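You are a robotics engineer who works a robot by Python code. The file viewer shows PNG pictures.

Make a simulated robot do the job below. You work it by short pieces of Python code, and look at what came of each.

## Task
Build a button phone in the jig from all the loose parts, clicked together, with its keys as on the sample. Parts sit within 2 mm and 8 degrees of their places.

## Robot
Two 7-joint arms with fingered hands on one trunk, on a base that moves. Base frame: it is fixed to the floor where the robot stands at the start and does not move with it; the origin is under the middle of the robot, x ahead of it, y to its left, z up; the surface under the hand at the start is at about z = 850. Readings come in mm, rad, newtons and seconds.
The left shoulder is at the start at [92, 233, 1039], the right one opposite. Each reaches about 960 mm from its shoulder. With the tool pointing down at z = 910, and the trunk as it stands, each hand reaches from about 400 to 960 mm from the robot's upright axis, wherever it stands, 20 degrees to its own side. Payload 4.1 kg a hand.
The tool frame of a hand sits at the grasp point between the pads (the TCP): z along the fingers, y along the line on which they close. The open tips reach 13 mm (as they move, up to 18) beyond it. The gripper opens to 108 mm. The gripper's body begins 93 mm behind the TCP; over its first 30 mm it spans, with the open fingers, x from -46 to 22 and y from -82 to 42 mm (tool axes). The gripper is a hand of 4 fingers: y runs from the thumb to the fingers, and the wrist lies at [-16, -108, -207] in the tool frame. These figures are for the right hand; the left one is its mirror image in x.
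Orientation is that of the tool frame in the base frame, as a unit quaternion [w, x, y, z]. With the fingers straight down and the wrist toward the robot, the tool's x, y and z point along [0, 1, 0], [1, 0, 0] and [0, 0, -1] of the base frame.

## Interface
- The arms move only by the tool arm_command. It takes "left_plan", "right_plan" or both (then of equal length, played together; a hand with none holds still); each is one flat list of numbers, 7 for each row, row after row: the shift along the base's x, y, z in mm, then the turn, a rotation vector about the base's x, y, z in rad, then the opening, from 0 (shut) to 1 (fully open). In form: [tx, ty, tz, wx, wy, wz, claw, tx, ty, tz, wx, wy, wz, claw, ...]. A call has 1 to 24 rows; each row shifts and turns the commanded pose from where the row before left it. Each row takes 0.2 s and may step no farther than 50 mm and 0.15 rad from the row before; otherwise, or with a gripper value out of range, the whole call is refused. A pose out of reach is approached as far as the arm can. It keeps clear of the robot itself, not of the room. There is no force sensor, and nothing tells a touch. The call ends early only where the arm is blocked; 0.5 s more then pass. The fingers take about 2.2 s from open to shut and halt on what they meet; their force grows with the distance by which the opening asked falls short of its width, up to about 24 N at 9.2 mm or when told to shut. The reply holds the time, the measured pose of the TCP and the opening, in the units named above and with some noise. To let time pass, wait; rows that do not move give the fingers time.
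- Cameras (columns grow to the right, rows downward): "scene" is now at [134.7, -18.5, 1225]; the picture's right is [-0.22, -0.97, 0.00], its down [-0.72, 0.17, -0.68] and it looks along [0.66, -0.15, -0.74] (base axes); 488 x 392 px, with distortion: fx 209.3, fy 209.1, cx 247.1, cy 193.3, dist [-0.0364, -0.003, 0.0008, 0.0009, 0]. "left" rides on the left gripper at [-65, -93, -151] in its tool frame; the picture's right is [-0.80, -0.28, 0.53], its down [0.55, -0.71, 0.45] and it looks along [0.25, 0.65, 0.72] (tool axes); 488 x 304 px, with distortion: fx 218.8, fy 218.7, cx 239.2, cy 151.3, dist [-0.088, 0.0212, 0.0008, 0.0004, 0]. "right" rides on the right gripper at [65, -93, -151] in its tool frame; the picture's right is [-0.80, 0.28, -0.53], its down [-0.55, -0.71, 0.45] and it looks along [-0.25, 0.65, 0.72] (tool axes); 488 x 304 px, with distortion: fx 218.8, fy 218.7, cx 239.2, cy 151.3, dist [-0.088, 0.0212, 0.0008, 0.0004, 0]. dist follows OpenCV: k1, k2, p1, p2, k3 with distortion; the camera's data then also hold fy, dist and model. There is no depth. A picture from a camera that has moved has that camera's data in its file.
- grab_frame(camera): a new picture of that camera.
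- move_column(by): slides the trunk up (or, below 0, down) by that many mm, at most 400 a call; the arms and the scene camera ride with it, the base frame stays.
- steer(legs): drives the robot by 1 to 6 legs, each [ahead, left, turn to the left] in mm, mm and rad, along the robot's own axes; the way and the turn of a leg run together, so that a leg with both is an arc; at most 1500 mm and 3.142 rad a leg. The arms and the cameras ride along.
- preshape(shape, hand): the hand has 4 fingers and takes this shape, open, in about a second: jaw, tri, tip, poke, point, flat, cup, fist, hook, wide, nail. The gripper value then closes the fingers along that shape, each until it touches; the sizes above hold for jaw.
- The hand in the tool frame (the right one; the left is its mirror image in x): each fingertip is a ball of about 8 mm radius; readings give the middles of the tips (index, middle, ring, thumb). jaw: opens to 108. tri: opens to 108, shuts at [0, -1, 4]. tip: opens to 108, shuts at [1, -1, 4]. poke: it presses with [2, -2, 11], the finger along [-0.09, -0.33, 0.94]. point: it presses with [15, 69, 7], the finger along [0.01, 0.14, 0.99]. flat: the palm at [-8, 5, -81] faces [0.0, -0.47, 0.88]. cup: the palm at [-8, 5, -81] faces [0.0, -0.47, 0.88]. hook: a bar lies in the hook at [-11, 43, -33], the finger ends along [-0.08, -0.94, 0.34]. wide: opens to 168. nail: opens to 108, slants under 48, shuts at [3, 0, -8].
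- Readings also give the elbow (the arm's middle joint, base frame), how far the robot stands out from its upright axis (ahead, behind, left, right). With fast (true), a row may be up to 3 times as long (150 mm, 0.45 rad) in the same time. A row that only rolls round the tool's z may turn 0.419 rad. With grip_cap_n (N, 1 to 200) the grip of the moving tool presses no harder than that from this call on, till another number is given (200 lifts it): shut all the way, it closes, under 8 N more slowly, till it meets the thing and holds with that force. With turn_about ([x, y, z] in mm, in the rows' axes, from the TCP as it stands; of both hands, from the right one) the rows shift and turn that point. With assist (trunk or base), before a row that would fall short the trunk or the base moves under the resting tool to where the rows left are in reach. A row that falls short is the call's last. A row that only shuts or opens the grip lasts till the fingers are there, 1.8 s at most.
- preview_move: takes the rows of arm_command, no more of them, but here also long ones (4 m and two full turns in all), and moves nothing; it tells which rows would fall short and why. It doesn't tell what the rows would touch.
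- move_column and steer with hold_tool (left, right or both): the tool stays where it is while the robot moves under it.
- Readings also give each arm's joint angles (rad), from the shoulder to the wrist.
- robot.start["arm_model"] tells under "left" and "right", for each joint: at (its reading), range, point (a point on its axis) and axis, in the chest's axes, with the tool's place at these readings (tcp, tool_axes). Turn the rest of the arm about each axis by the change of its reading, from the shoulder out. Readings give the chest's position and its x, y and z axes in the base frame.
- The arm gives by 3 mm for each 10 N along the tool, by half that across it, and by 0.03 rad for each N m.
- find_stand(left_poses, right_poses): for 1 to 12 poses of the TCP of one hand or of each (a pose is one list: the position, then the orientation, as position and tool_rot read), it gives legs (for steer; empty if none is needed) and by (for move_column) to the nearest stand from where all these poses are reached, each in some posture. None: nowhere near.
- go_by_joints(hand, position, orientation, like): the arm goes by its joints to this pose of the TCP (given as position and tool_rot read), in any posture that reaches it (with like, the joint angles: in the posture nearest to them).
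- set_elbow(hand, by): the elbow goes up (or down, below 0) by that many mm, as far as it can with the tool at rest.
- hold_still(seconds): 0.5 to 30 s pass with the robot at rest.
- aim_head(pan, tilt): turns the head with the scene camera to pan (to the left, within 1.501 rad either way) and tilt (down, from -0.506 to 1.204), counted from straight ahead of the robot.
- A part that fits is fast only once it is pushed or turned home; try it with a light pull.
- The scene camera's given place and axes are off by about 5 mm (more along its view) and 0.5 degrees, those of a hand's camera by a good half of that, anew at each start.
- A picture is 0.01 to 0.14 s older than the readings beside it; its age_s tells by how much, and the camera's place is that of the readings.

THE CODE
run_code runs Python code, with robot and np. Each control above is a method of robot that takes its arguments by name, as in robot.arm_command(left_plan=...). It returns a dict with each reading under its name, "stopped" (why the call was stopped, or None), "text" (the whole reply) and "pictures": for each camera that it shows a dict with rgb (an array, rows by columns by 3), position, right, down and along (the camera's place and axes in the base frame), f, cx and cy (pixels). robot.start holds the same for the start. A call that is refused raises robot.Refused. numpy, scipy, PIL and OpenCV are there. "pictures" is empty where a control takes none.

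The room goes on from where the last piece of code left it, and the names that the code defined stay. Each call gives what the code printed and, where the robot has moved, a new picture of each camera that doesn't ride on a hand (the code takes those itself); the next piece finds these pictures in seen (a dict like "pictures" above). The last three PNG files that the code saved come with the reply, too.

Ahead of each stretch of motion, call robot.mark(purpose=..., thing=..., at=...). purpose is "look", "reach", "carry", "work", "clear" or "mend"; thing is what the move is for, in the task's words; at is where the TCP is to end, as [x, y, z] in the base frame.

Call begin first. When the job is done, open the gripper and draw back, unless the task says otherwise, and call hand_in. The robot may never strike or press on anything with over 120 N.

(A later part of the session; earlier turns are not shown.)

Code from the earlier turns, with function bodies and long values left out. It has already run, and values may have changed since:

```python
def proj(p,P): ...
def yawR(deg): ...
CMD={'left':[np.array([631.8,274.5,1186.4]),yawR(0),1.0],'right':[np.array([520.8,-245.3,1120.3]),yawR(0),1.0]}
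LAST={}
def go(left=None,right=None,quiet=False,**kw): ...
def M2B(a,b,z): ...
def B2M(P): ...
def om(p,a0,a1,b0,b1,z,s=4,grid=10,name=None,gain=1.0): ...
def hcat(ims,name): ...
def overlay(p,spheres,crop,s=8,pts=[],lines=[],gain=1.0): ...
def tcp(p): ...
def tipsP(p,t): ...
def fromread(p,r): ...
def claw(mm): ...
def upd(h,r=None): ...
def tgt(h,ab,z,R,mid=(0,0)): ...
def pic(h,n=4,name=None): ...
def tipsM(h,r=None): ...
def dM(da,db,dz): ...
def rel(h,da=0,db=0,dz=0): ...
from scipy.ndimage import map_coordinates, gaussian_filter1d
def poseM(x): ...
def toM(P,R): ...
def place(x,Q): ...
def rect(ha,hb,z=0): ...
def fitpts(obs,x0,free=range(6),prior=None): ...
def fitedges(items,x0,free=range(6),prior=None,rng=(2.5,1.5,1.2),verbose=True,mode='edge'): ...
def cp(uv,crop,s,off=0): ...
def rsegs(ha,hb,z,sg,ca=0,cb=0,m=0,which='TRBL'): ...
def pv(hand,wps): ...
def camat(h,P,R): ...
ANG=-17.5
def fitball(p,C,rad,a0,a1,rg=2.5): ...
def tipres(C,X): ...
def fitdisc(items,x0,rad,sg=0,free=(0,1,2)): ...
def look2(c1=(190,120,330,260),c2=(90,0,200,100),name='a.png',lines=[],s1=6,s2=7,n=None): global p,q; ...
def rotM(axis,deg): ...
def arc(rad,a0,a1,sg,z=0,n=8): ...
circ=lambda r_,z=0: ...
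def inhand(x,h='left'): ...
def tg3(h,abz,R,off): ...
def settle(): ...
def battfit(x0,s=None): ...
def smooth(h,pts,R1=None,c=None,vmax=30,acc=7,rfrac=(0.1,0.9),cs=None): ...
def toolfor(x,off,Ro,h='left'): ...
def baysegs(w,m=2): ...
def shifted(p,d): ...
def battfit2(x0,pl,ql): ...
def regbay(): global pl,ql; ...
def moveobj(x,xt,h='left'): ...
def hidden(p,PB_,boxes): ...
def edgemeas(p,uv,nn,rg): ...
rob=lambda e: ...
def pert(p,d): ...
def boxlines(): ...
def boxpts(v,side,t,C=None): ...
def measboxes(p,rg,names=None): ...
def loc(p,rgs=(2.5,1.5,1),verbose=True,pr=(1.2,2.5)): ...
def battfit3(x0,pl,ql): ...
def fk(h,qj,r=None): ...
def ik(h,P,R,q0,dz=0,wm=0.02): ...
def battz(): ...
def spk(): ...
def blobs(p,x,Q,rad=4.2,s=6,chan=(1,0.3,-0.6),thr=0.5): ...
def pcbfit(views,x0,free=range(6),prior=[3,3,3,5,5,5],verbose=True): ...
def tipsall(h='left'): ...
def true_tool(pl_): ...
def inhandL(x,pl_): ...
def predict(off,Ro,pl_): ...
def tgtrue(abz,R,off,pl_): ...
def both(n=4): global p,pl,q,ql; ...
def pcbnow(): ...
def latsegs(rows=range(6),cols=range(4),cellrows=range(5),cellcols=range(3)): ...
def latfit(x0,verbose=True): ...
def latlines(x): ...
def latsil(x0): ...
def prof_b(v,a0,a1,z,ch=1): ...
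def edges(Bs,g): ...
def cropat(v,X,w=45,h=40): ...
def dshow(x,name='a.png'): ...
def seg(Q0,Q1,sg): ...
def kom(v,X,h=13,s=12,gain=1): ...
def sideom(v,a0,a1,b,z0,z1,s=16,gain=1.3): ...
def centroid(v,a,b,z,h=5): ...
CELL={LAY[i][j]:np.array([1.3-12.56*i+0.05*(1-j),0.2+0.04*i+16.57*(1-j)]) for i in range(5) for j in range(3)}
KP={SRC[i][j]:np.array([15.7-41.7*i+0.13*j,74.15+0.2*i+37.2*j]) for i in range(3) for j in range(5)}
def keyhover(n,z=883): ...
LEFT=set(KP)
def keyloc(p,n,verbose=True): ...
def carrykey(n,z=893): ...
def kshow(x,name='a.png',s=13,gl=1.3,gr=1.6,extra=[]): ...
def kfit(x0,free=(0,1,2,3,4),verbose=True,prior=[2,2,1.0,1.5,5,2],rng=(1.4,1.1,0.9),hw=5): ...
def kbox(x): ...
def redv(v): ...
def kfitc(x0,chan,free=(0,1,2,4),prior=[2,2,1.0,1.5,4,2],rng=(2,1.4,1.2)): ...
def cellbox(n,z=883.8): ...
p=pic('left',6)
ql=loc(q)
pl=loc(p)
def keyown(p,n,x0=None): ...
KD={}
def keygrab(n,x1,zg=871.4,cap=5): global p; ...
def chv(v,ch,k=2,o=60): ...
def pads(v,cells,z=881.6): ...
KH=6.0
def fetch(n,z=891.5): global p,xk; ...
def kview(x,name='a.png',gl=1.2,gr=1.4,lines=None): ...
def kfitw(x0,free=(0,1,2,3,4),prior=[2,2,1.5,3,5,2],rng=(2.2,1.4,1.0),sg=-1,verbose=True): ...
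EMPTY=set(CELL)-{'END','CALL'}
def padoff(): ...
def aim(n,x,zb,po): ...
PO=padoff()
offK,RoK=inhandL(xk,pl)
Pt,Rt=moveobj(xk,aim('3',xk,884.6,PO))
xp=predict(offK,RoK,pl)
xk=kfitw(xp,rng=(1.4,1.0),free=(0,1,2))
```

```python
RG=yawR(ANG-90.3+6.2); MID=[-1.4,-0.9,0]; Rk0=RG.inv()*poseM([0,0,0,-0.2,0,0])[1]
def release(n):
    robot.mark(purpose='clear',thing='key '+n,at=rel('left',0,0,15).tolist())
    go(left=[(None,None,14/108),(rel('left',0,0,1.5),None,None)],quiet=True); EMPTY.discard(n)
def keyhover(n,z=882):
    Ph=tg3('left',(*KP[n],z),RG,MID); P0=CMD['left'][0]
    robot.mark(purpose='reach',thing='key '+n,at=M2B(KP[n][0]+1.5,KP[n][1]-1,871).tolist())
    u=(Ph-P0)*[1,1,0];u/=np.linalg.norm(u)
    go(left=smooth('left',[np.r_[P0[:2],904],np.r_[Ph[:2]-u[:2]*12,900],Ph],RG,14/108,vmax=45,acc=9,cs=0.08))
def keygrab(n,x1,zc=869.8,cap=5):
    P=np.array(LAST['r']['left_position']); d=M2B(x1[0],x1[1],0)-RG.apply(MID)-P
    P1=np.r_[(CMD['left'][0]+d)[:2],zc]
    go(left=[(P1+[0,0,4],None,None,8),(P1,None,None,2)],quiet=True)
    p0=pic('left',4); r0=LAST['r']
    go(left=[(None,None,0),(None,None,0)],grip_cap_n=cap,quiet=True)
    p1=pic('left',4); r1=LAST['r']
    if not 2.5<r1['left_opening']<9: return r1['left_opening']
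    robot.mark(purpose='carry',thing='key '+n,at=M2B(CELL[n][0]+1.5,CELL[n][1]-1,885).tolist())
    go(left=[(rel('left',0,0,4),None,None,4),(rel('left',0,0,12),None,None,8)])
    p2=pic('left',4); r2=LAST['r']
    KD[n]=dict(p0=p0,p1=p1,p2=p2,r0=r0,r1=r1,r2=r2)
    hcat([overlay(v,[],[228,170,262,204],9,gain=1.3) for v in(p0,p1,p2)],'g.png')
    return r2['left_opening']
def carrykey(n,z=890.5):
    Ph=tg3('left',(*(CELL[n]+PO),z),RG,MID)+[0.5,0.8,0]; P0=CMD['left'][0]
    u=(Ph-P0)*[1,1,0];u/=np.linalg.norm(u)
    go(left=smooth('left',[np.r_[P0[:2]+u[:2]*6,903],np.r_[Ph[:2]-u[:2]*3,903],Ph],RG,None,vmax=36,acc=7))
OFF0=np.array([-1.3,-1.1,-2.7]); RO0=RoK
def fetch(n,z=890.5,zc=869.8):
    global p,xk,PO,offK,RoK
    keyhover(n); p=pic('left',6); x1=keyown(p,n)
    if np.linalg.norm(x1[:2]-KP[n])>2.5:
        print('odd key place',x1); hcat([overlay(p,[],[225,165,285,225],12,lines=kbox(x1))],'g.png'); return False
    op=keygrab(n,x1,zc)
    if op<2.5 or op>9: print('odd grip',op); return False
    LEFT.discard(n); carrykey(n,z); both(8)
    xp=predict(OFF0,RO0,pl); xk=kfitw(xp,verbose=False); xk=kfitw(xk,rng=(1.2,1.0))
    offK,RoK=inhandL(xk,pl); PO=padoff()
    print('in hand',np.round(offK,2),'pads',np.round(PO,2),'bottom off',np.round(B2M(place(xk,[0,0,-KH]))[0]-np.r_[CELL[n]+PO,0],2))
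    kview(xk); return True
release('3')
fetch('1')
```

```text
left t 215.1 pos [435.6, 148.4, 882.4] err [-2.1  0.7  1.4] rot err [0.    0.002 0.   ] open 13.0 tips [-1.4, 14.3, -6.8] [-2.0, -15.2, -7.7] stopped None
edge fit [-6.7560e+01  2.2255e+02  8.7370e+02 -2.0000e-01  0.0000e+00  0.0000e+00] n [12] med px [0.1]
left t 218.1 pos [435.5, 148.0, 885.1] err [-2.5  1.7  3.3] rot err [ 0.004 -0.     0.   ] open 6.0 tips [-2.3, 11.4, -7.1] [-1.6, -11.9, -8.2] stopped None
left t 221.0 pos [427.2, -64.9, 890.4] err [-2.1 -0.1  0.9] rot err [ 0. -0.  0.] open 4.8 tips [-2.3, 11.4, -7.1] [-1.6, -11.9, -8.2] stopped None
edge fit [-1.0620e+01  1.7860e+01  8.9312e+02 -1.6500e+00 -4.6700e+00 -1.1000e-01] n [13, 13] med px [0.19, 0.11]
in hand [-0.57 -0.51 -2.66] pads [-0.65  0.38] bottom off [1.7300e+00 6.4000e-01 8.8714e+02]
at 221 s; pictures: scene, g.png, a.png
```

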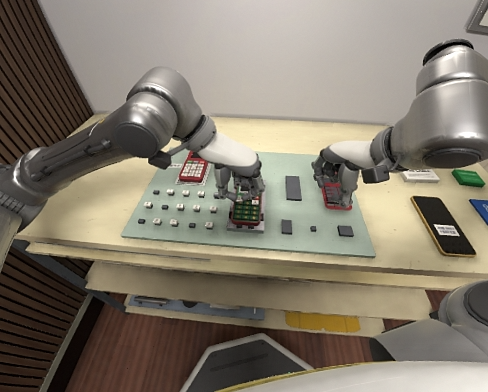

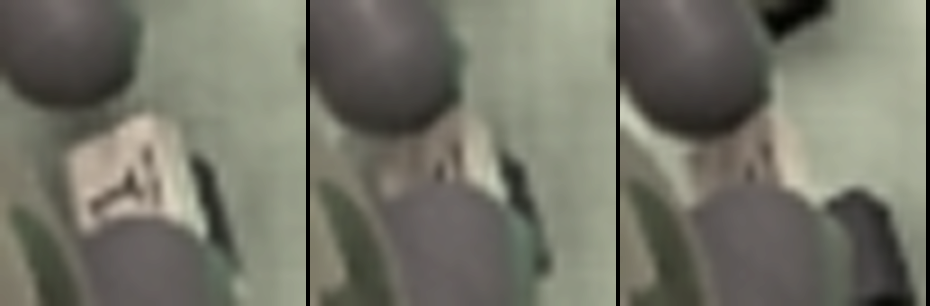

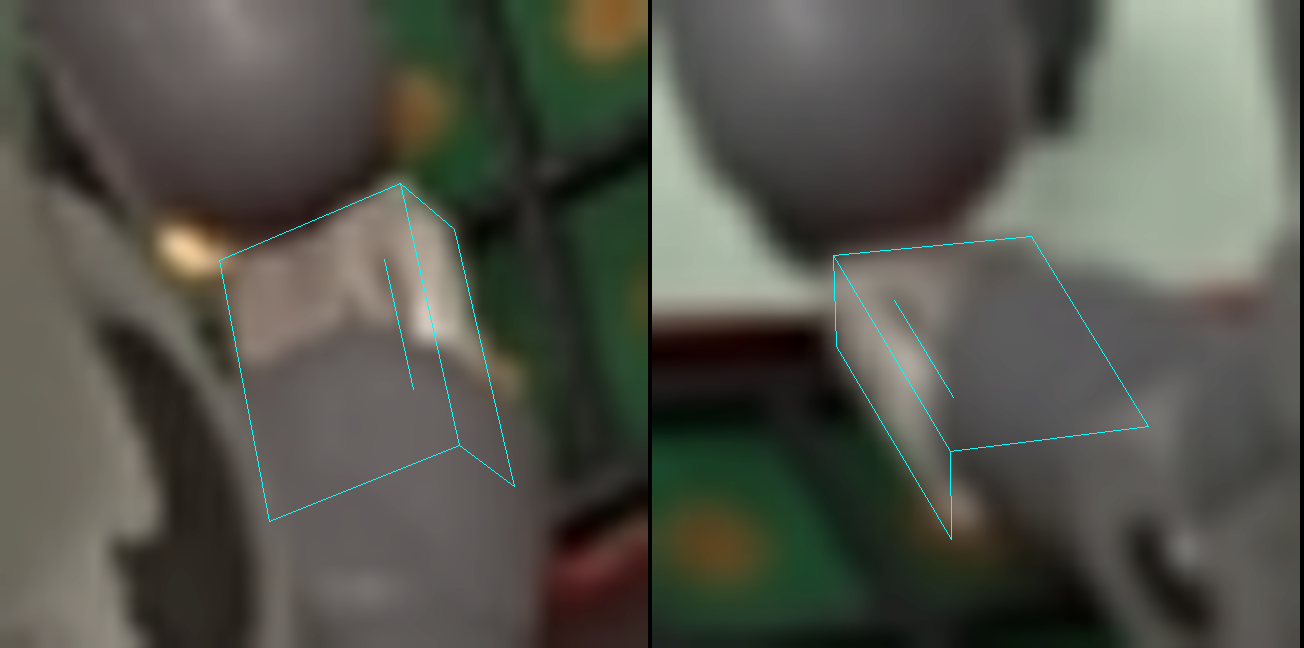

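```python
for v in (pl,ql):
    print(np.round(v['d'],1),{c:np.round(np.array(centroid(v,*CELL[c],881.6,4.2))-CELL[c],2).tolist() for c in ['7','8','9','*','0','#']})
hcat([om(v,-70,20,-36,36,881.6,s=7,gain=1.3) for v in (pl,ql)],'b.png')
```

```text
[ 0.4  0.   0.1  0.5 -0.5  1.3] {'7': [-0.72, 0.47], '8': [-1.1, 0.2], '9': [-0.84, 0.49], '*': [-0.76, 0.4], '0': [-0.69, 0.57], '#': [-0.83, 0.56]}
[ 0.   0.4  1.  -0.3  1.  -0.1] {'7': [-0.3, 0.35], '8': [-0.42, 0.42], '9': [-0.51, 0.38], '*': [-0.46, 0.37], '0': [-0.56, 0.21], '#': [-0.61, 0.21]}
at 221 s; pictures: b.png
```

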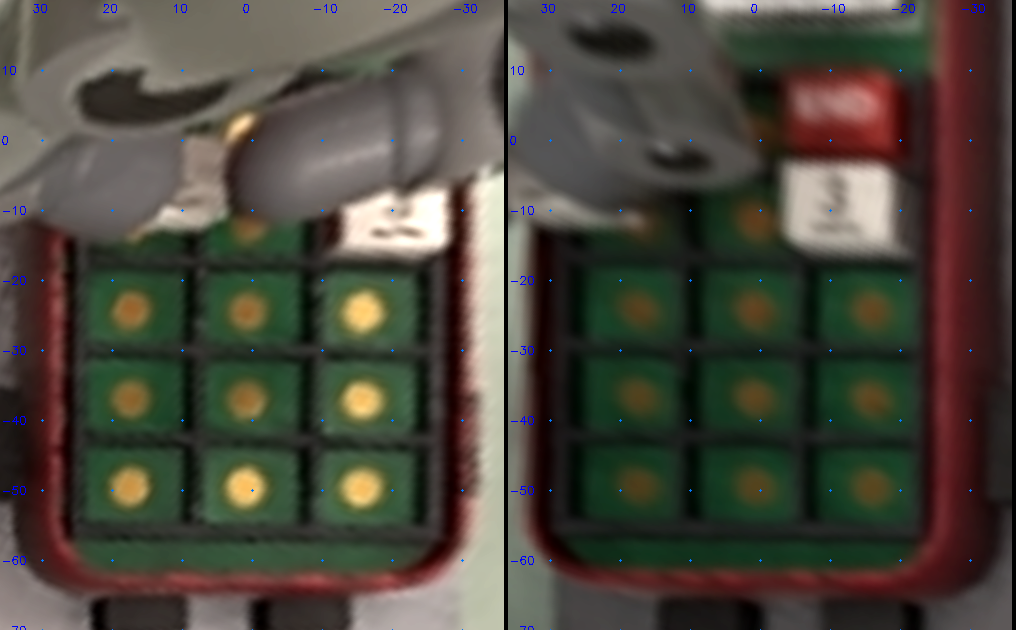

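```python
def boff(x,n): return B2M(place(x,[0,0,-KH]))[0]-np.r_[CELL[n]+PO,0]
def insert(n,zb=884.5,down=2.9):
    global xk,PO
    xt=aim(n,xk,zb,PO)
    if abs(xk[3]+0.2)<1.2: xt[3]=xk[3]
    Pt,Rt=moveobj(xk,xt); dz=CMD['left'][0][2]-Pt[2]
    go(left=[(Pt+[0,0,dz*.6],Rt,None),(Pt,None,None,1.2)],quiet=True)
    for it in range(3):
        both(8); xp=predict(offK,RoK,pl); xk=kfitw(xp,rng=(1.2,1.0),free=(0,1,2),verbose=False)
        o=(boff(xp,n)+boff(xk,n))/2; print('at the mouth: predicted',np.round(boff(xp,n),2),'seen',np.round(boff(xk,n),2))
        if abs(o[:2]).max()<0.9: break
        go(left=[(rel('left',-o[0],-o[1],0),None,None)],quiet=True)
    dn=o[2]-zb+down
    go(left=[(rel('left',-o[0]*.9,-o[1]*.9,-0.3),None,None),(rel('left',-o[0]*.9,-o[1]*.9,-dn),None,None,1.0)])
    both(8); xp=predict(offK,RoK,pl); xk=kfitw(xp,rng=(1.4,1.0),free=(0,1,2),verbose=False)
    print('lowered: predicted',np.round(boff(xp,n),2),'seen',np.round(boff(xk,n),2)); kview(xk)
    return boff(xk,n)[2]<882.7
print(insert('1'))
```

```text
at the mouth: predicted [  0.    -0.94 884.26] seen [-8.0000e-02 -7.7000e-01  8.8464e+02]
left t 223.4 pos [427.2, -65.1, 886.3] err [-0.5 -0.9  2.3] rot err [0.    0.002 0.001] open 6.2 tips [-3.3, 12.0, -7.4] [-1.8, -11.6, -8.1] stopped None
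lowered: predicted [-1.0000e-02  2.1000e-01  8.8169e+02] seen [1.9000e-01 2.8000e-01 8.8211e+02]
True
at 223 s; pictures: scene, a.png
```

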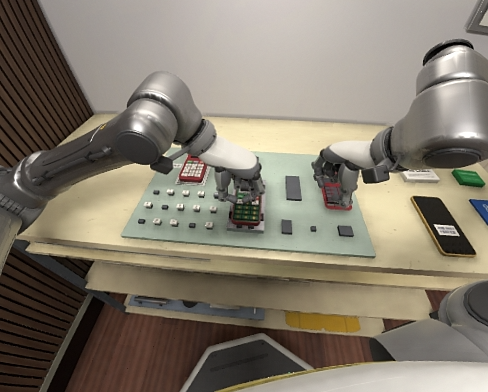

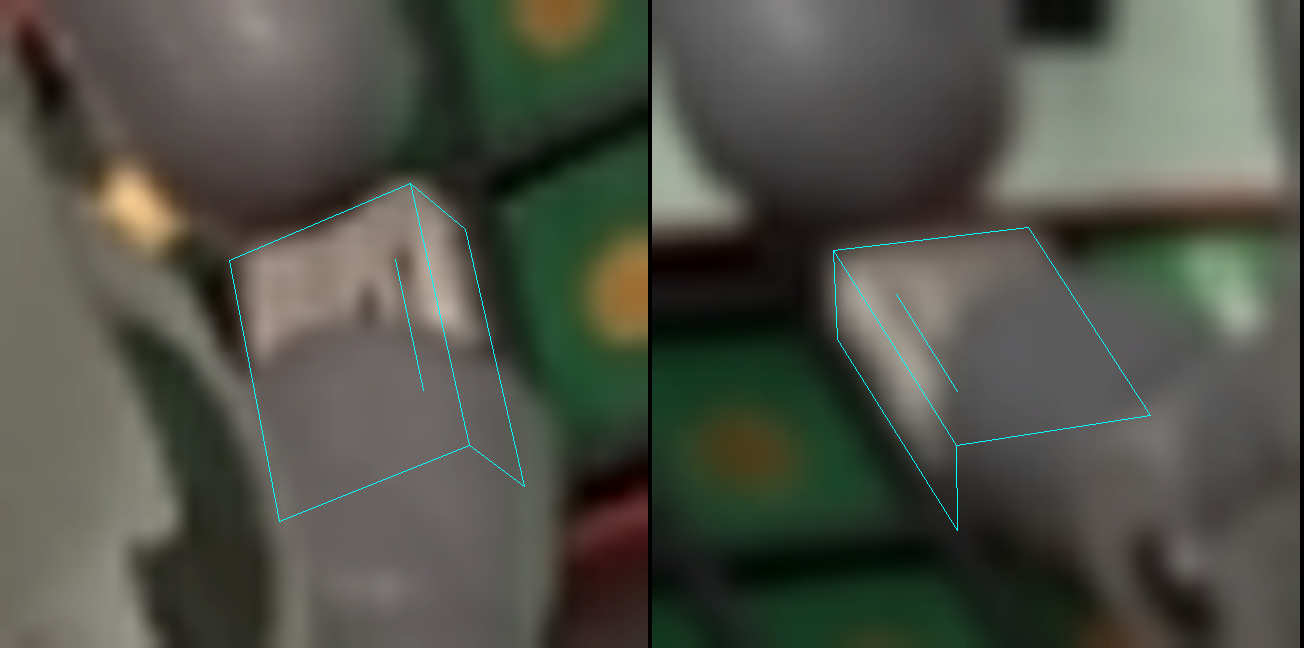

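```python
def fetch(n,z=890.5,zc=869.8):
    global p,xk,PO,offK,RoK,qchk
    keyhover(n); p=pic('left',6); x1=keyown(p,n); qchk=loc(pic('right',6),verbose=False)
    if np.linalg.norm(x1[:2]-KP[n])>2.5:
        print('odd key place',x1); hcat([overlay(p,[],[225,165,285,225],12,lines=kbox(x1))],'g.png'); return False
    op=keygrab(n,x1,zc)
    if op<2.5 or op>9: print('odd grip',op); return False
    LEFT.discard(n); carrykey(n,z); both(8)
    xp=predict(OFF0,RO0,pl); xk=kfitw(xp,verbose=False); xk=kfitw(xk,rng=(1.2,1.0))
    offK,RoK=inhandL(xk,pl); PO=padoff()
    print('in hand',np.round(offK,2),'pads',np.round(PO,2),'bottom off',np.round(boff(xk,n),2))
    ims=[overlay(p,[],[232,172,268,212],9)]+[overlay(v,[],cropat(v,xk,18,18),10,lines=kbox(xk),gain=g) for v,g in((pl,1.2),(ql,1.4))]
    hcat(ims,'g.png')
    seat=[place([*(CELL[c]+PO),887.6,-0.2,0,0],rect(5,7)) for c in CELL if c not in EMPTY]
    hcat([overlay(qchk,[],cropat(qchk,[-22,0,886],52,36),9,lines=seat)],'c.png')
    return np.linalg.norm(offK-OFF0)<2.2 and abs(xk[3])<5 and -12<xk[4]<5
release('1')
if fetch('6'): print(insert('6'))
```

```text
left t 227.2 pos [475.7, 135.1, 882.4] err [-1.7  0.1  1.4] rot err [-0.006  0.001  0.   ] open 13.5 tips [-2.2, 14.7, -7.1] [-1.2, -16.1, -9.0] stopped None
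edge fit [-2.5660e+01  2.2217e+02  8.7370e+02 -2.0000e-01  0.0000e+00  0.0000e+00] n [12] med px [0.07]
left t 230.3 pos [476.2, 135.8, 882.5] err [-1.2  1.9  0.7] rot err [-0.004  0.     0.002] open 5.7 tips [-1.7, 12.1, -7.1] [-2.1, -11.9, -8.5] stopped None
left t 233.1 pos [404.6, -91.7, 891.1] err [-2.4  0.8  1.6] rot err [-0.004  0.002  0.   ] open 5.6 tips [-1.7, 12.1, -7.1] [-2.1, -11.9, -8.5] stopped None
edge fit [-2.4650e+01 -1.5630e+01  8.9281e+02 -8.3000e-01 -3.7600e+00 -3.1000e-01] n [14, 16] med px [0.09, 0.09]
in hand [-1.05 -0.71 -2.84] pads [-0.74  0.48] bottom off [3.5000e-01 1.5000e-01 8.8683e+02]
at the mouth: predicted [ 3.6000e-01 -2.6000e-01  8.8502e+02] seen [ 3.200e-01 -1.700e-01  8.851e+02]
left t 235.3 pos [404.7, -91.8, 885.0] err [-1.7  0.5  1.3] rot err [-0.004  0.     0.   ] open 5.6 tips [-1.7, 12.1, -7.1] [-2.1, -11.9, -8.5] stopped None
lowered: predicted [1.2000e-01 5.0000e-01 8.8167e+02] seen [3.000e-01 4.000e-01 8.818e+02]
True
at 235 s; pictures: scene, g.png, c.png, a.png
```

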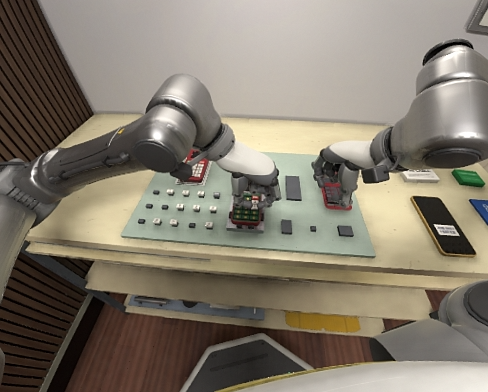

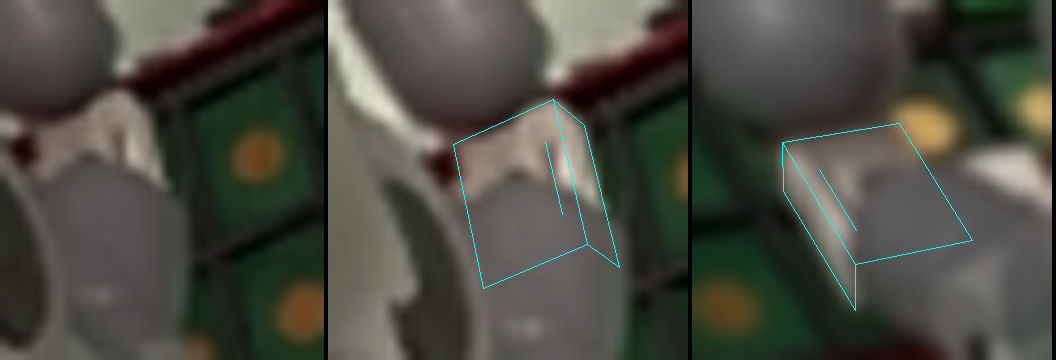

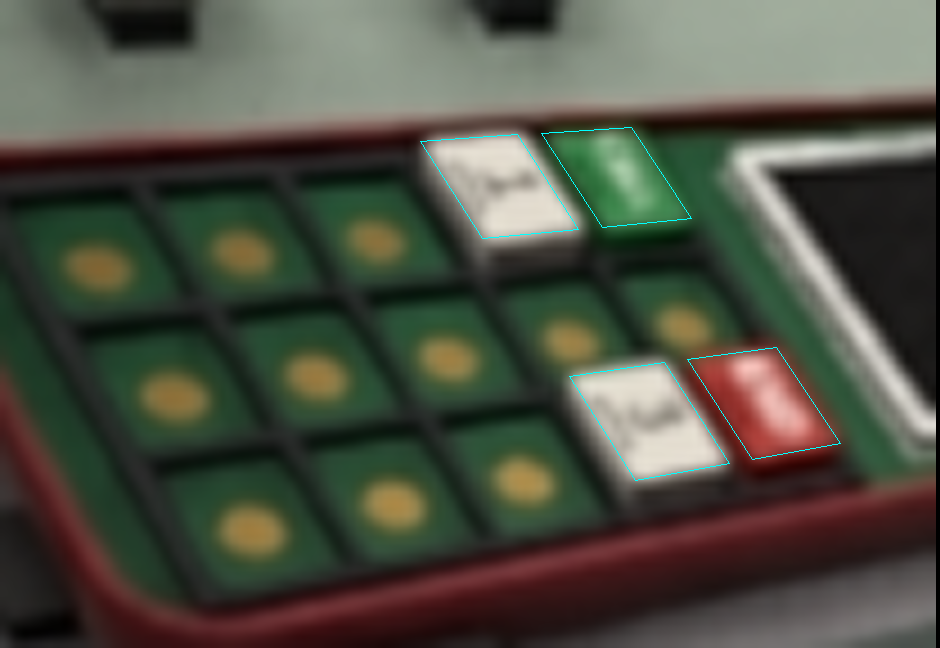

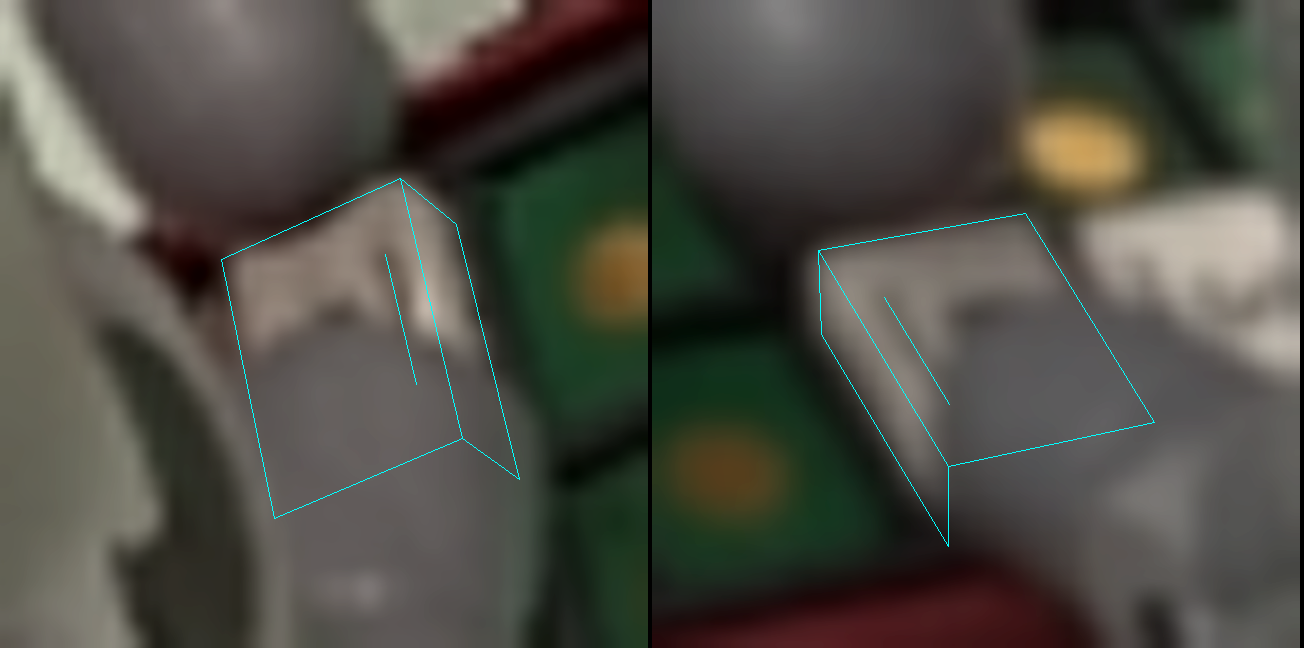

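```python
def fetch(n,z=890.5,zc=869.8):
    global p,xk,PO,offK,RoK,qchk
    keyhover(n); ph=pic('left',6); x1=keyown(ph,n); qchk=loc(pic('right',6),verbose=False)
    seat=[place([*(CELL[c]+PO),887.6,-0.2,0,0],rect(5,7)) for c in CELL if c not in EMPTY]
    hcat([overlay(qchk,[],cropat(qchk,[-22,0,886],52,36),8,lines=seat)],'c.png')
    if np.linalg.norm(x1[:2]-KP[n])>2.5:
        print('odd key place',x1); hcat([overlay(ph,[],[225,165,285,225],12,lines=kbox(x1))],'g.png'); return False
    op=keygrab(n,x1,zc)
    if op<2.5 or op>9: print('odd grip',op); return False
    LEFT.discard(n); carrykey(n,z); both(8)
    xp=predict(OFF0,RO0,pl); xk=kfitw(xp,verbose=False); xk=kfitw(xk,rng=(1.2,1.0))
    offK,RoK=inhandL(xk,pl); PO=padoff()
    print('in hand',np.round(offK,2),'pads',np.round(PO,2),'bottom off',np.round(boff(xk,n),2))
    ims=[overlay(ph,[],[232,172,268,212],9)]+[overlay(v,[],cropat(v,xk,18,18),10,lines=kbox(xk),gain=g) for v,g in((pl,1.2),(ql,1.4))]
    hcat(ims,'g.png')
    return np.linalg.norm(offK-OFF0)<2.2 and abs(xk[3])<5 and -12<xk[4]<5
release('6')
if fetch('4'): print(insert('4'))
```

```text
left t 239.2 pos [492.6, 51.6, 881.4] err [-1.9  0.2  0.4] rot err [-0.006  0.001  0.002] open 12.8 tips [-2.4, 14.4, -7.6] [-1.4, -15.1, -7.6] stopped None
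edge fit [ 1.7320e+01  1.4747e+02  8.7370e+02 -2.0000e-01  0.0000e+00  0.0000e+00] n [10] med px [0.09]
left t 242.4 pos [493.3, 50.9, 882.4] err [-2.8  1.2  0.6] rot err [-0.004  0.     0.002] open 3.0 tips [-2.6, 11.7, -5.9] [-1.9, -11.1, -8.2] stopped None
left t 244.7 pos [415.2, -60.7, 891.4] err [-1.8  0.1  1.9] rot err [-0.004  0.002  0.002] open 3.0 tips [-1.7, 11.4, -6.8] [-1.9, -11.1, -8.2] stopped None
edge fit [-2.5520e+01  1.7690e+01  8.9365e+02  5.8000e-01 -6.6600e+00 -3.5000e-01] n [8, 6] med px [0.05, 0.12]
in hand [-2.02 -0.84 -2.86] pads [-0.68  0.58] bottom off [-3.7000e-01  2.3000e-01  8.8769e+02]
at the mouth: predicted [-5.0000e-02 -2.0000e-02  8.8419e+02] seen [3.5000e-01 2.0000e-02 8.8395e+02]
left t 247.1 pos [416.7, -60.5, 886.5] err [-0.4  0.6  2.7] rot err [-0.004  0.     0.002] open 2.7 tips [-1.7, 11.4, -6.8] [-1.9, -11.1, -8.2] stopped None
lowered: predicted [5.4000e-01 1.0000e-01 8.8315e+02] seen [1.1900e+00 1.4000e-01 8.8271e+02]
False
at 247 s; pictures: scene, c.png, g.png, a.png
```

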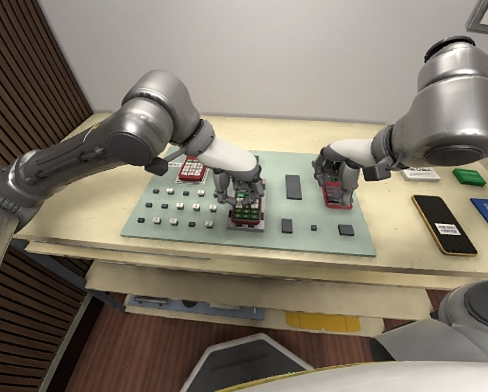

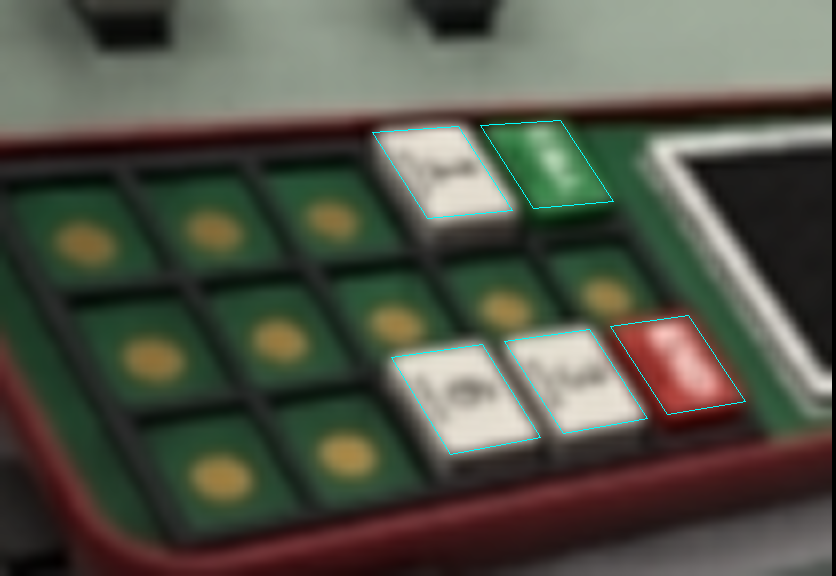

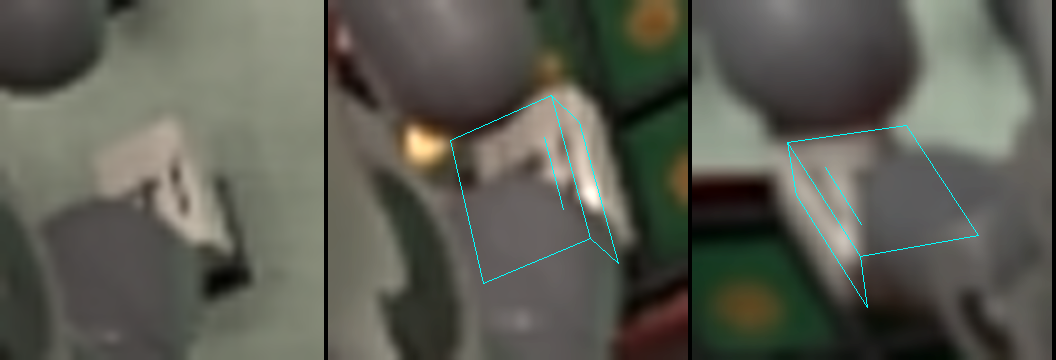

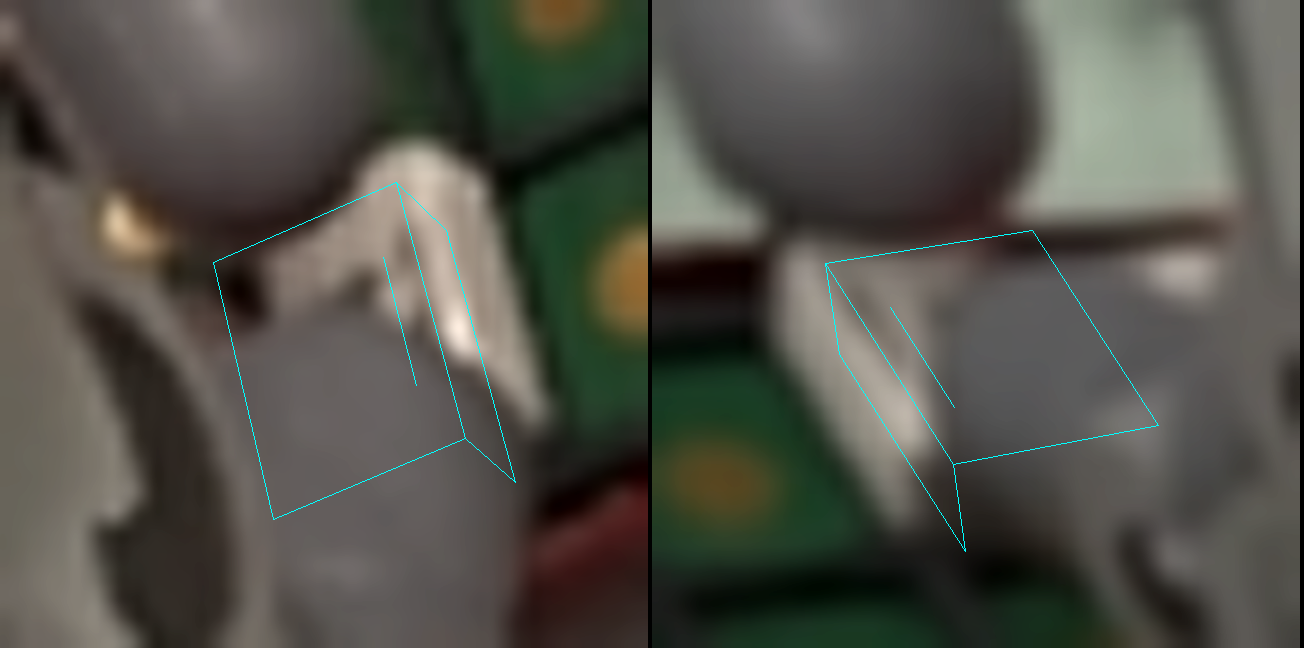

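```python
def kscore(x):
    "edge strength under the model's outline"
    h=KH;s=0
    for v,segs in((pl,[([5,-3,0],[5,-6,0]),([-5,-6,-h],[-5,1.5,-h]),([-5,-7,-1],[-5,-7,-h+1]),([0,-7,0],[-4.5,-7,0])]),(ql,[([-4,7,0],[3,7,0]),([-5,-5,-h],[-5,6,-h]),([-5,7,-h+1],[-5,7,-1])])):
        g=v['rgb'].astype(float)@np.array([.3,.2,.5])
        for A,B in segs:
            Q=np.linspace(A,B,max(3,int(np.linalg.norm(np.subtract(A,B)))));uv=proj(v,place(x,Q));t=uv[-1]-uv[0];t/=np.linalg.norm(t);nn=np.array([t[1],-t[0]])
            f=lambda u:map_coordinates(g,[u[:,1],u[:,0]],order=1)
            s+=np.clip(f(uv-nn*.9)-f(uv+nn*.9),-30,45).sum()
    return s
def kbest(xp,das=(-3,-1.5,0,1.5),dzs=(0,),**kw):
    c=[]
    for da in das:
        for dz in dzs:
            x=kfitw(xp+[da,0,dz,0,0,0],verbose=False,**kw); x=kfitw(x,rng=(1.2,1.0),verbose=False,**kw); c.append((kscore(x),x))
    c.sort(key=lambda t:-t[0]); print('fits',[(int(s),np.round(x[:5],1).tolist()) for s,x in c[:3]]); return c[0][1]
xk=kbest(predict(offK,RO0,pl),das=(-3,-2,0),dzs=(0,1))
print(np.round(boff(xk,'4'),2),inhandL(xk,pl)[0]);kview(xk)
```

```text
fits [(1698, [-25.9, 17.0, 889.3, -0.5, 5.9]), (1696, [-26.0, 16.9, 889.4, -0.5, 5.8]), (1696, [-26.0, 16.9, 889.4, -0.5, 5.7])]
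[-2.1100e+00 -5.1000e-01  8.8338e+02] [-3.40626181 -0.36582887 -3.09549089]
at 247 s; pictures: a.png
```

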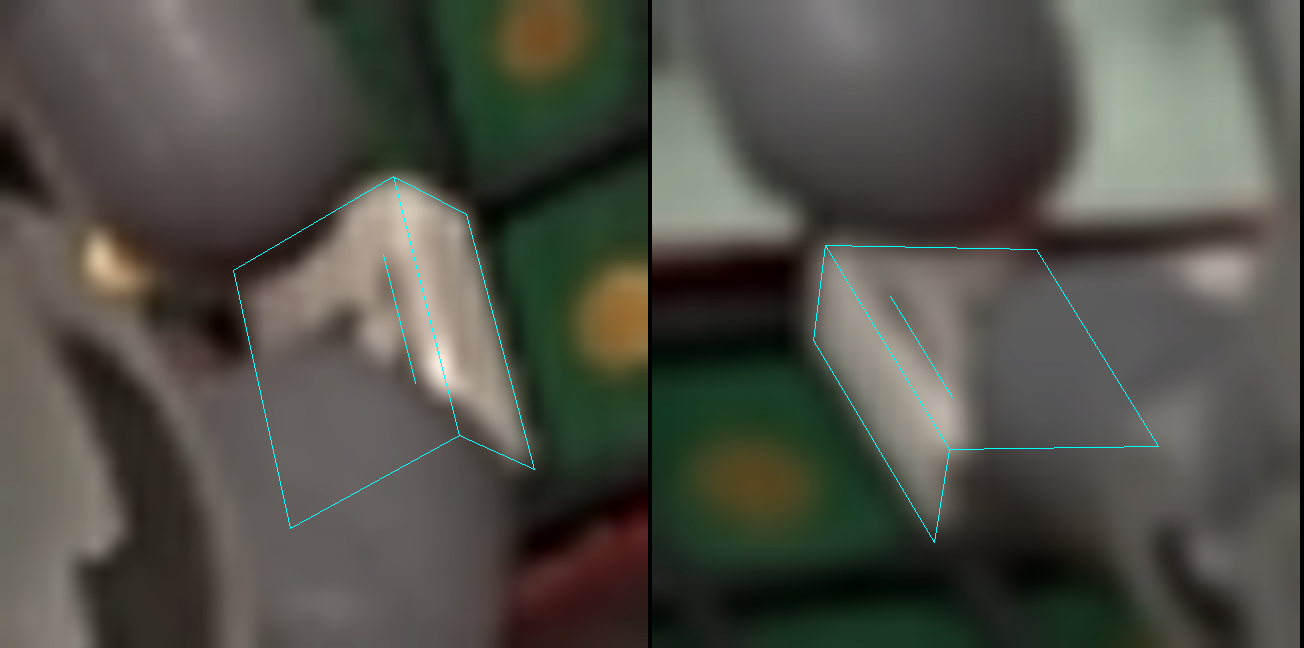

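```python
robot.mark(purpose='mend',thing='key 4',at=rel('left',2.1,0.4,0).tolist())
offK,RoK=inhandL(xk,pl)
go(left=[(rel('left',0.3,0,2.6),None,None),(rel('left',2.1,0.45,2.6),None,None)])
both(8);xk=kbest(predict(offK,RoK,pl),das=(-1,0,1));offK,RoK=inhandL(xk,pl)
o=boff(xk,'4');print(np.round(o,2));kview(xk,'g.png')
def lower(n,o):
    global xk
    dn=o[2]-881.6
    go(left=[(rel('left',-o[0]*.9,-o[1]*.9,-0.3),None,None),(rel('left',-o[0]*.9,-o[1]*.9,-dn),None,None,1.0)])
    both(8); xp=predict(offK,RoK,pl); xk=kfitw(xp,rng=(1.4,1.0),free=(0,1,2),verbose=False)
    print('lowered: predicted',np.round(boff(xp,n),2),'seen',np.round(boff(xk,n),2)); kview(xk)
    return boff(xk,n)[2]<882.7
if abs(o[:2]).max()<1.0: print(lower('4',o))
```

```text
left t 248.2 pos [417.2, -61.3, 888.1] err [-2.1  0.   1.7] rot err [-0.004  0.002  0.002] open 3.0 tips [-3.1, 10.5, -7.0] [-1.9, -11.1, -8.2] stopped None
fits [(1738, [-24.7, 17.4, 889.6, -2.5, 0.6]), (1738, [-24.7, 17.4, 889.6, -2.5, 0.5]), (1736, [-24.7, 17.4, 889.7, -2.5, 0.5])]
[-2.9000e-01 -2.0000e-02  8.8362e+02]
left t 249.3 pos [418.1, -61.8, 886.5] err [-1.4 -0.4  2.1] rot err [-0.004  0.     0.002] open 3.2 tips [-3.1, 10.5, -7.0] [-1.9, -11.1, -8.2] stopped None
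lowered: predicted [2.1000e-01 6.2000e-01 8.8182e+02] seen [1.7000e-01 1.9000e-01 8.8195e+02]
True
at 250 s; pictures: scene, g.png, a.png
```

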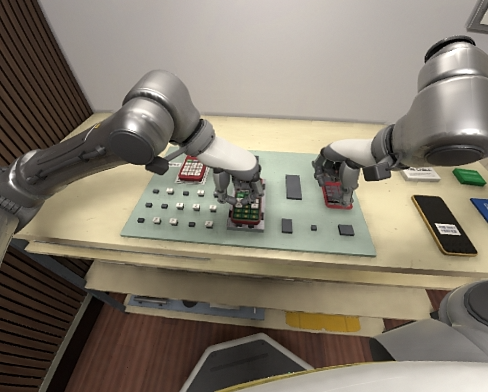

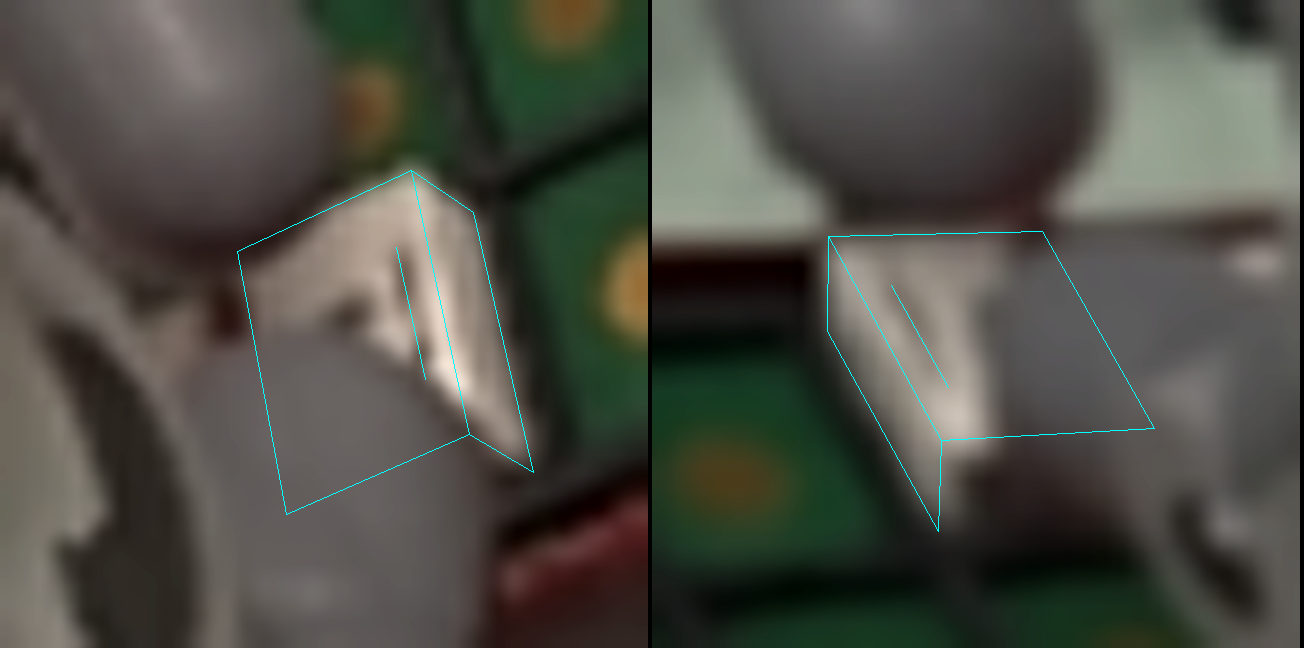

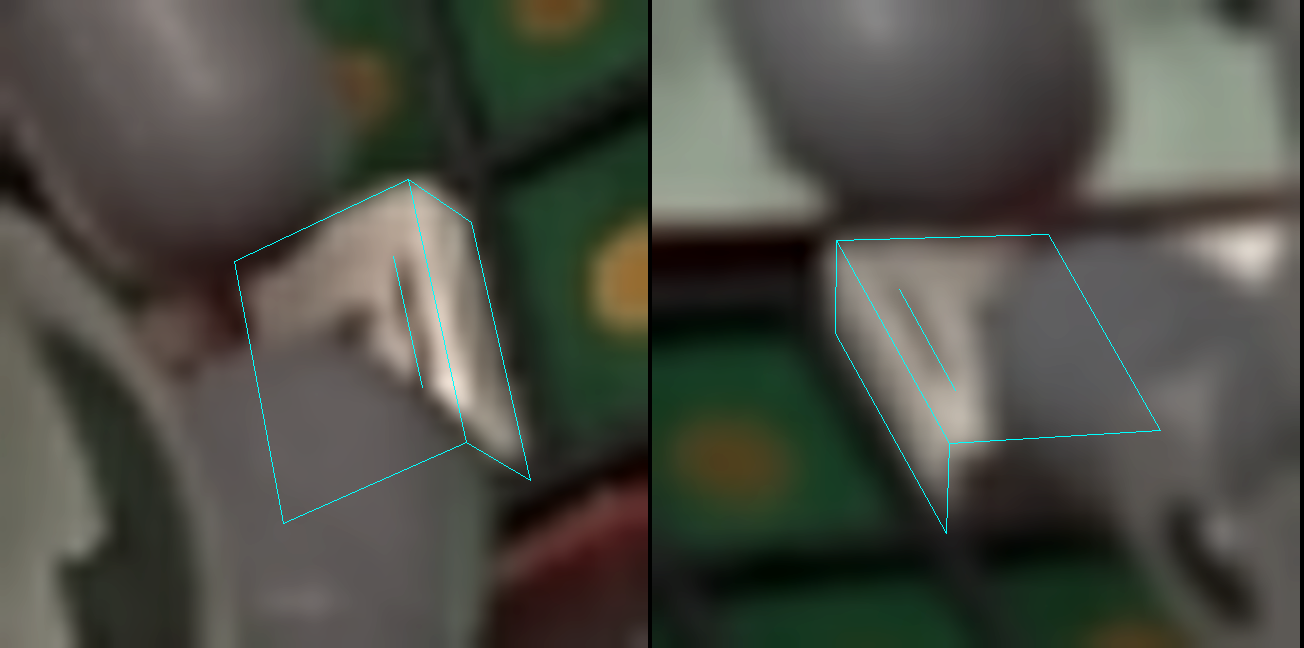

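```python
def fetch(n,z=890.5,zc=869.8):
    global p,xk,PO,offK,RoK,qchk
    keyhover(n); ph=pic('left',6); x1=keyown(ph,n); qchk=loc(pic('right',6),verbose=False)
    seat=[place([*(CELL[c]+PO),887.6,-0.2,0,0],rect(5,7)) for c in CELL if c not in EMPTY]
    hcat([overlay(qchk,[],cropat(qchk,[-22,0,886],52,36),8,lines=seat)],'c.png')
    if np.linalg.norm(x1[:2]-KP[n])>2.8:
        print('odd key place',x1); hcat([overlay(ph,[],[225,165,285,225],12,lines=kbox(x1))],'g.png'); return False
    x1[:2]=KP[n]+np.clip(x1[:2]-KP[n],-0.6,0.6)
    op=keygrab(n,x1,zc)
    if op<2.2 or op>9: print('odd grip',op); return False
    LEFT.discard(n); carrykey(n,z); both(8)
    xk=kbest(predict(OFF0,RO0,pl))
    offK,RoK=inhandL(xk,pl); PO=padoff()
    print('in hand',np.round(offK,2),'pads',np.round(PO,2),'bottom off',np.round(boff(xk,n),2),'score',int(kscore(xk)))
    ims=[overlay(ph,[],[232,172,268,212],9)]+[overlay(v,[],cropat(v,xk,18,18),10,lines=kbox(xk),gain=g) for v,g in((pl,1.2),(ql,1.4))]
    hcat(ims,'g.png')
    return np.linalg.norm(offK-OFF0)<2.5 and abs(xk[3])<5 and -12<xk[4]<6 and kscore(xk)>1000
def padoff():
    cells=[c for c in EMPTY if CELL[c][0]<xk[0]-11]
    if len(cells)<2: return PO
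    return np.mean([np.median([np.array(centroid(v,*(CELL[c]+PO),881.6,4.2))-CELL[c] for c in cells],0) for v in (pl,ql)],0)
release('4')
if fetch('9'): print(insert('9'))
```

```text
left t 253.2 pos [453.6, 64.7, 881.7] err [-1.2  0.6  0.7] rot err [-0.006  0.001  0.002] open 15.7 tips [-3.3, 15.1, -8.0] [-0.3, -16.0, -9.1] stopped None
edge fit [-2.4950e+01  1.4923e+02  8.7370e+02 -2.0000e-01  0.0000e+00  0.0000e+00] n [12] med px [0.06]
left t 256.4 pos [454.7, 63.6, 883.4] err [-0.8 -0.2  1.6] rot err [-0.004  0.     0.002] open 6.0 tips [-3.8, 11.5, -7.3] [-2.0, -11.4, -8.2] stopped None
left t 258.7 pos [394.5, -87.6, 891.0] err [-0.5  0.9  1.5] rot err [0.    0.002 0.002] open 6.0 tips [-3.8, 11.5, -7.3] [-2.0, -11.4, -8.2] stopped None
fits [(1663, [-37.3, -14.8, 893.2, -0.0, -2.9]), (1660, [-37.3, -14.8, 893.2, -0.1, -3.2]), (1658, [-37.3, -14.8, 893.2, -0.2, -3.4])]
in hand [-1.62 -0.76 -2.86] pads [-0.68  0.55] bottom off [1.4000e-01 8.8000e-01 8.8725e+02] score 1663
at the mouth: predicted [ 3.4000e-01 -6.3000e-01  8.8467e+02] seen [ 3.8000e-01 -6.8000e-01  8.8469e+02]
left t 260.4 pos [392.8, -88.6, 884.8] err [-1.7  0.   1.1] rot err [-0.002  0.     0.002] open 5.4 tips [-2.7, 11.9, -6.2] [-1.5, -12.3, -8.3] stopped None
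lowered: predicted [-2.8000e-01  5.0000e-02  8.8199e+02] seen [-1.0000e-01  1.2000e-01  8.8197e+02]
True
at 260 s; pictures: scene, c.png, g.png, a.png
```

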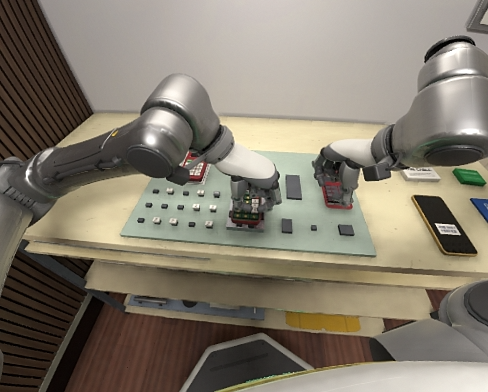

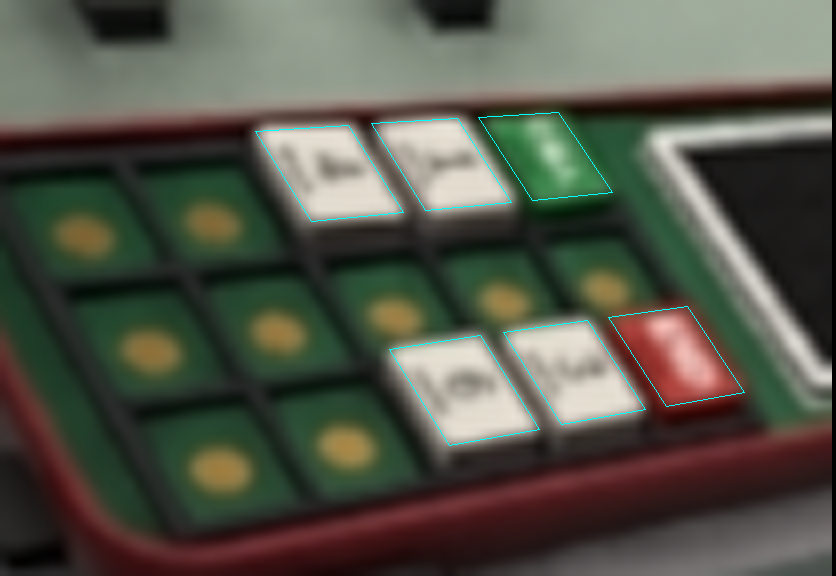

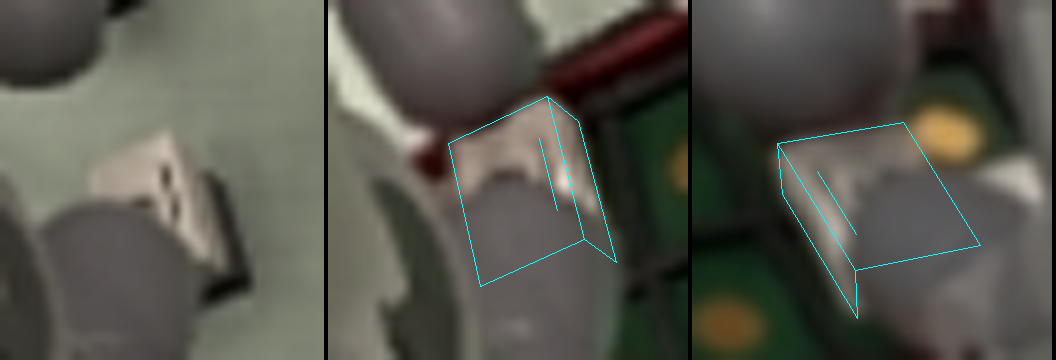

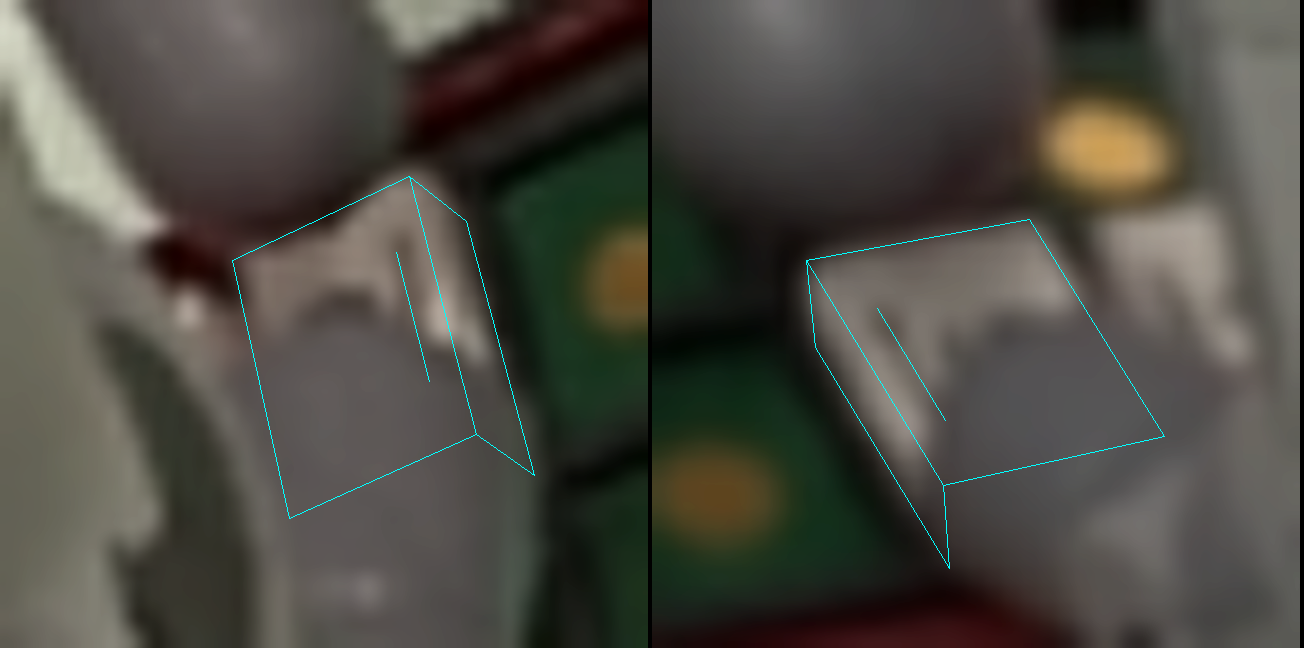

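```python
print(pv('left',[(M2B(-48,-17,903),RG,None),(M2B(-48,-17,884),RG,None)]))
release('9')
if fetch('7'): print(insert('7'))
```

```text
every row is in reach
left fingertips at the last pose, as now bent (base frame): [[375.0, -97.0, 891.0], [389.0, -85.0, 946.0], [408.0, -86.0, 954.0], [381.0, -74.0, 894.0]]
left t 264.1 pos [480.8, 14.8, 883.0] err [-2.4 -1.1  2. ] rot err [-0.004  0.002 -0.002] open 13.9 tips [-2.0, 15.1, -7.1] [-0.7, -15.8, -9.2] stopped None
edge fit [ 1.6650e+01  1.0946e+02  8.7370e+02 -2.0000e-01  0.0000e+00  0.0000e+00] n [12] med px [0.05]
left t 267.3 pos [482.1, 16.2, 883.7] err [-2.6 -0.1  1.9] rot err [-0.002  0.    -0.002] open 5.3 tips [-2.4, 12.0, -7.0] [-1.3, -11.6, -7.9] stopped None
left t 269.6 pos [404.5, -56.7, 889.9] err [-0.6  0.3  0.4] rot err [-0.002  0.    -0.002] open 5.3 tips [-2.4, 12.0, -7.0] [-1.3, -11.6, -7.9] stopped None
fits [(1501, [-37.6, 18.7, 893.3, -2.7, -2.8]), (1501, [-37.6, 18.7, 893.3, -2.7, -2.9]), (1500, [-37.6, 18.7, 893.3, -2.8, -2.8])]
in hand [-2.2  -1.41 -3.36] pads [-0.68  0.46] bottom off [-2.7000e-01  1.3100e+00  8.8732e+02] score 1501
at the mouth: predicted [1.400e-01 1.500e-01 8.858e+02] seen [ 3.2000e-01 -6.0000e-02  8.8552e+02]
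left t 271.8 pos [403.7, -57.8, 884.7] err [-1.1  0.4  2.1] rot err [0.    0.004 0.001] open 5.3 tips [-2.8, 12.2, -7.1] [-1.3, -11.6, -7.9] stopped None
lowered: predicted [-1.9000e-01 -8.0000e-02  8.8172e+02] seen [ 1.1000e-01 -1.9000e-01  8.8178e+02]
True
at 272 s; pictures: scene, c.png, g.png, a.png
```

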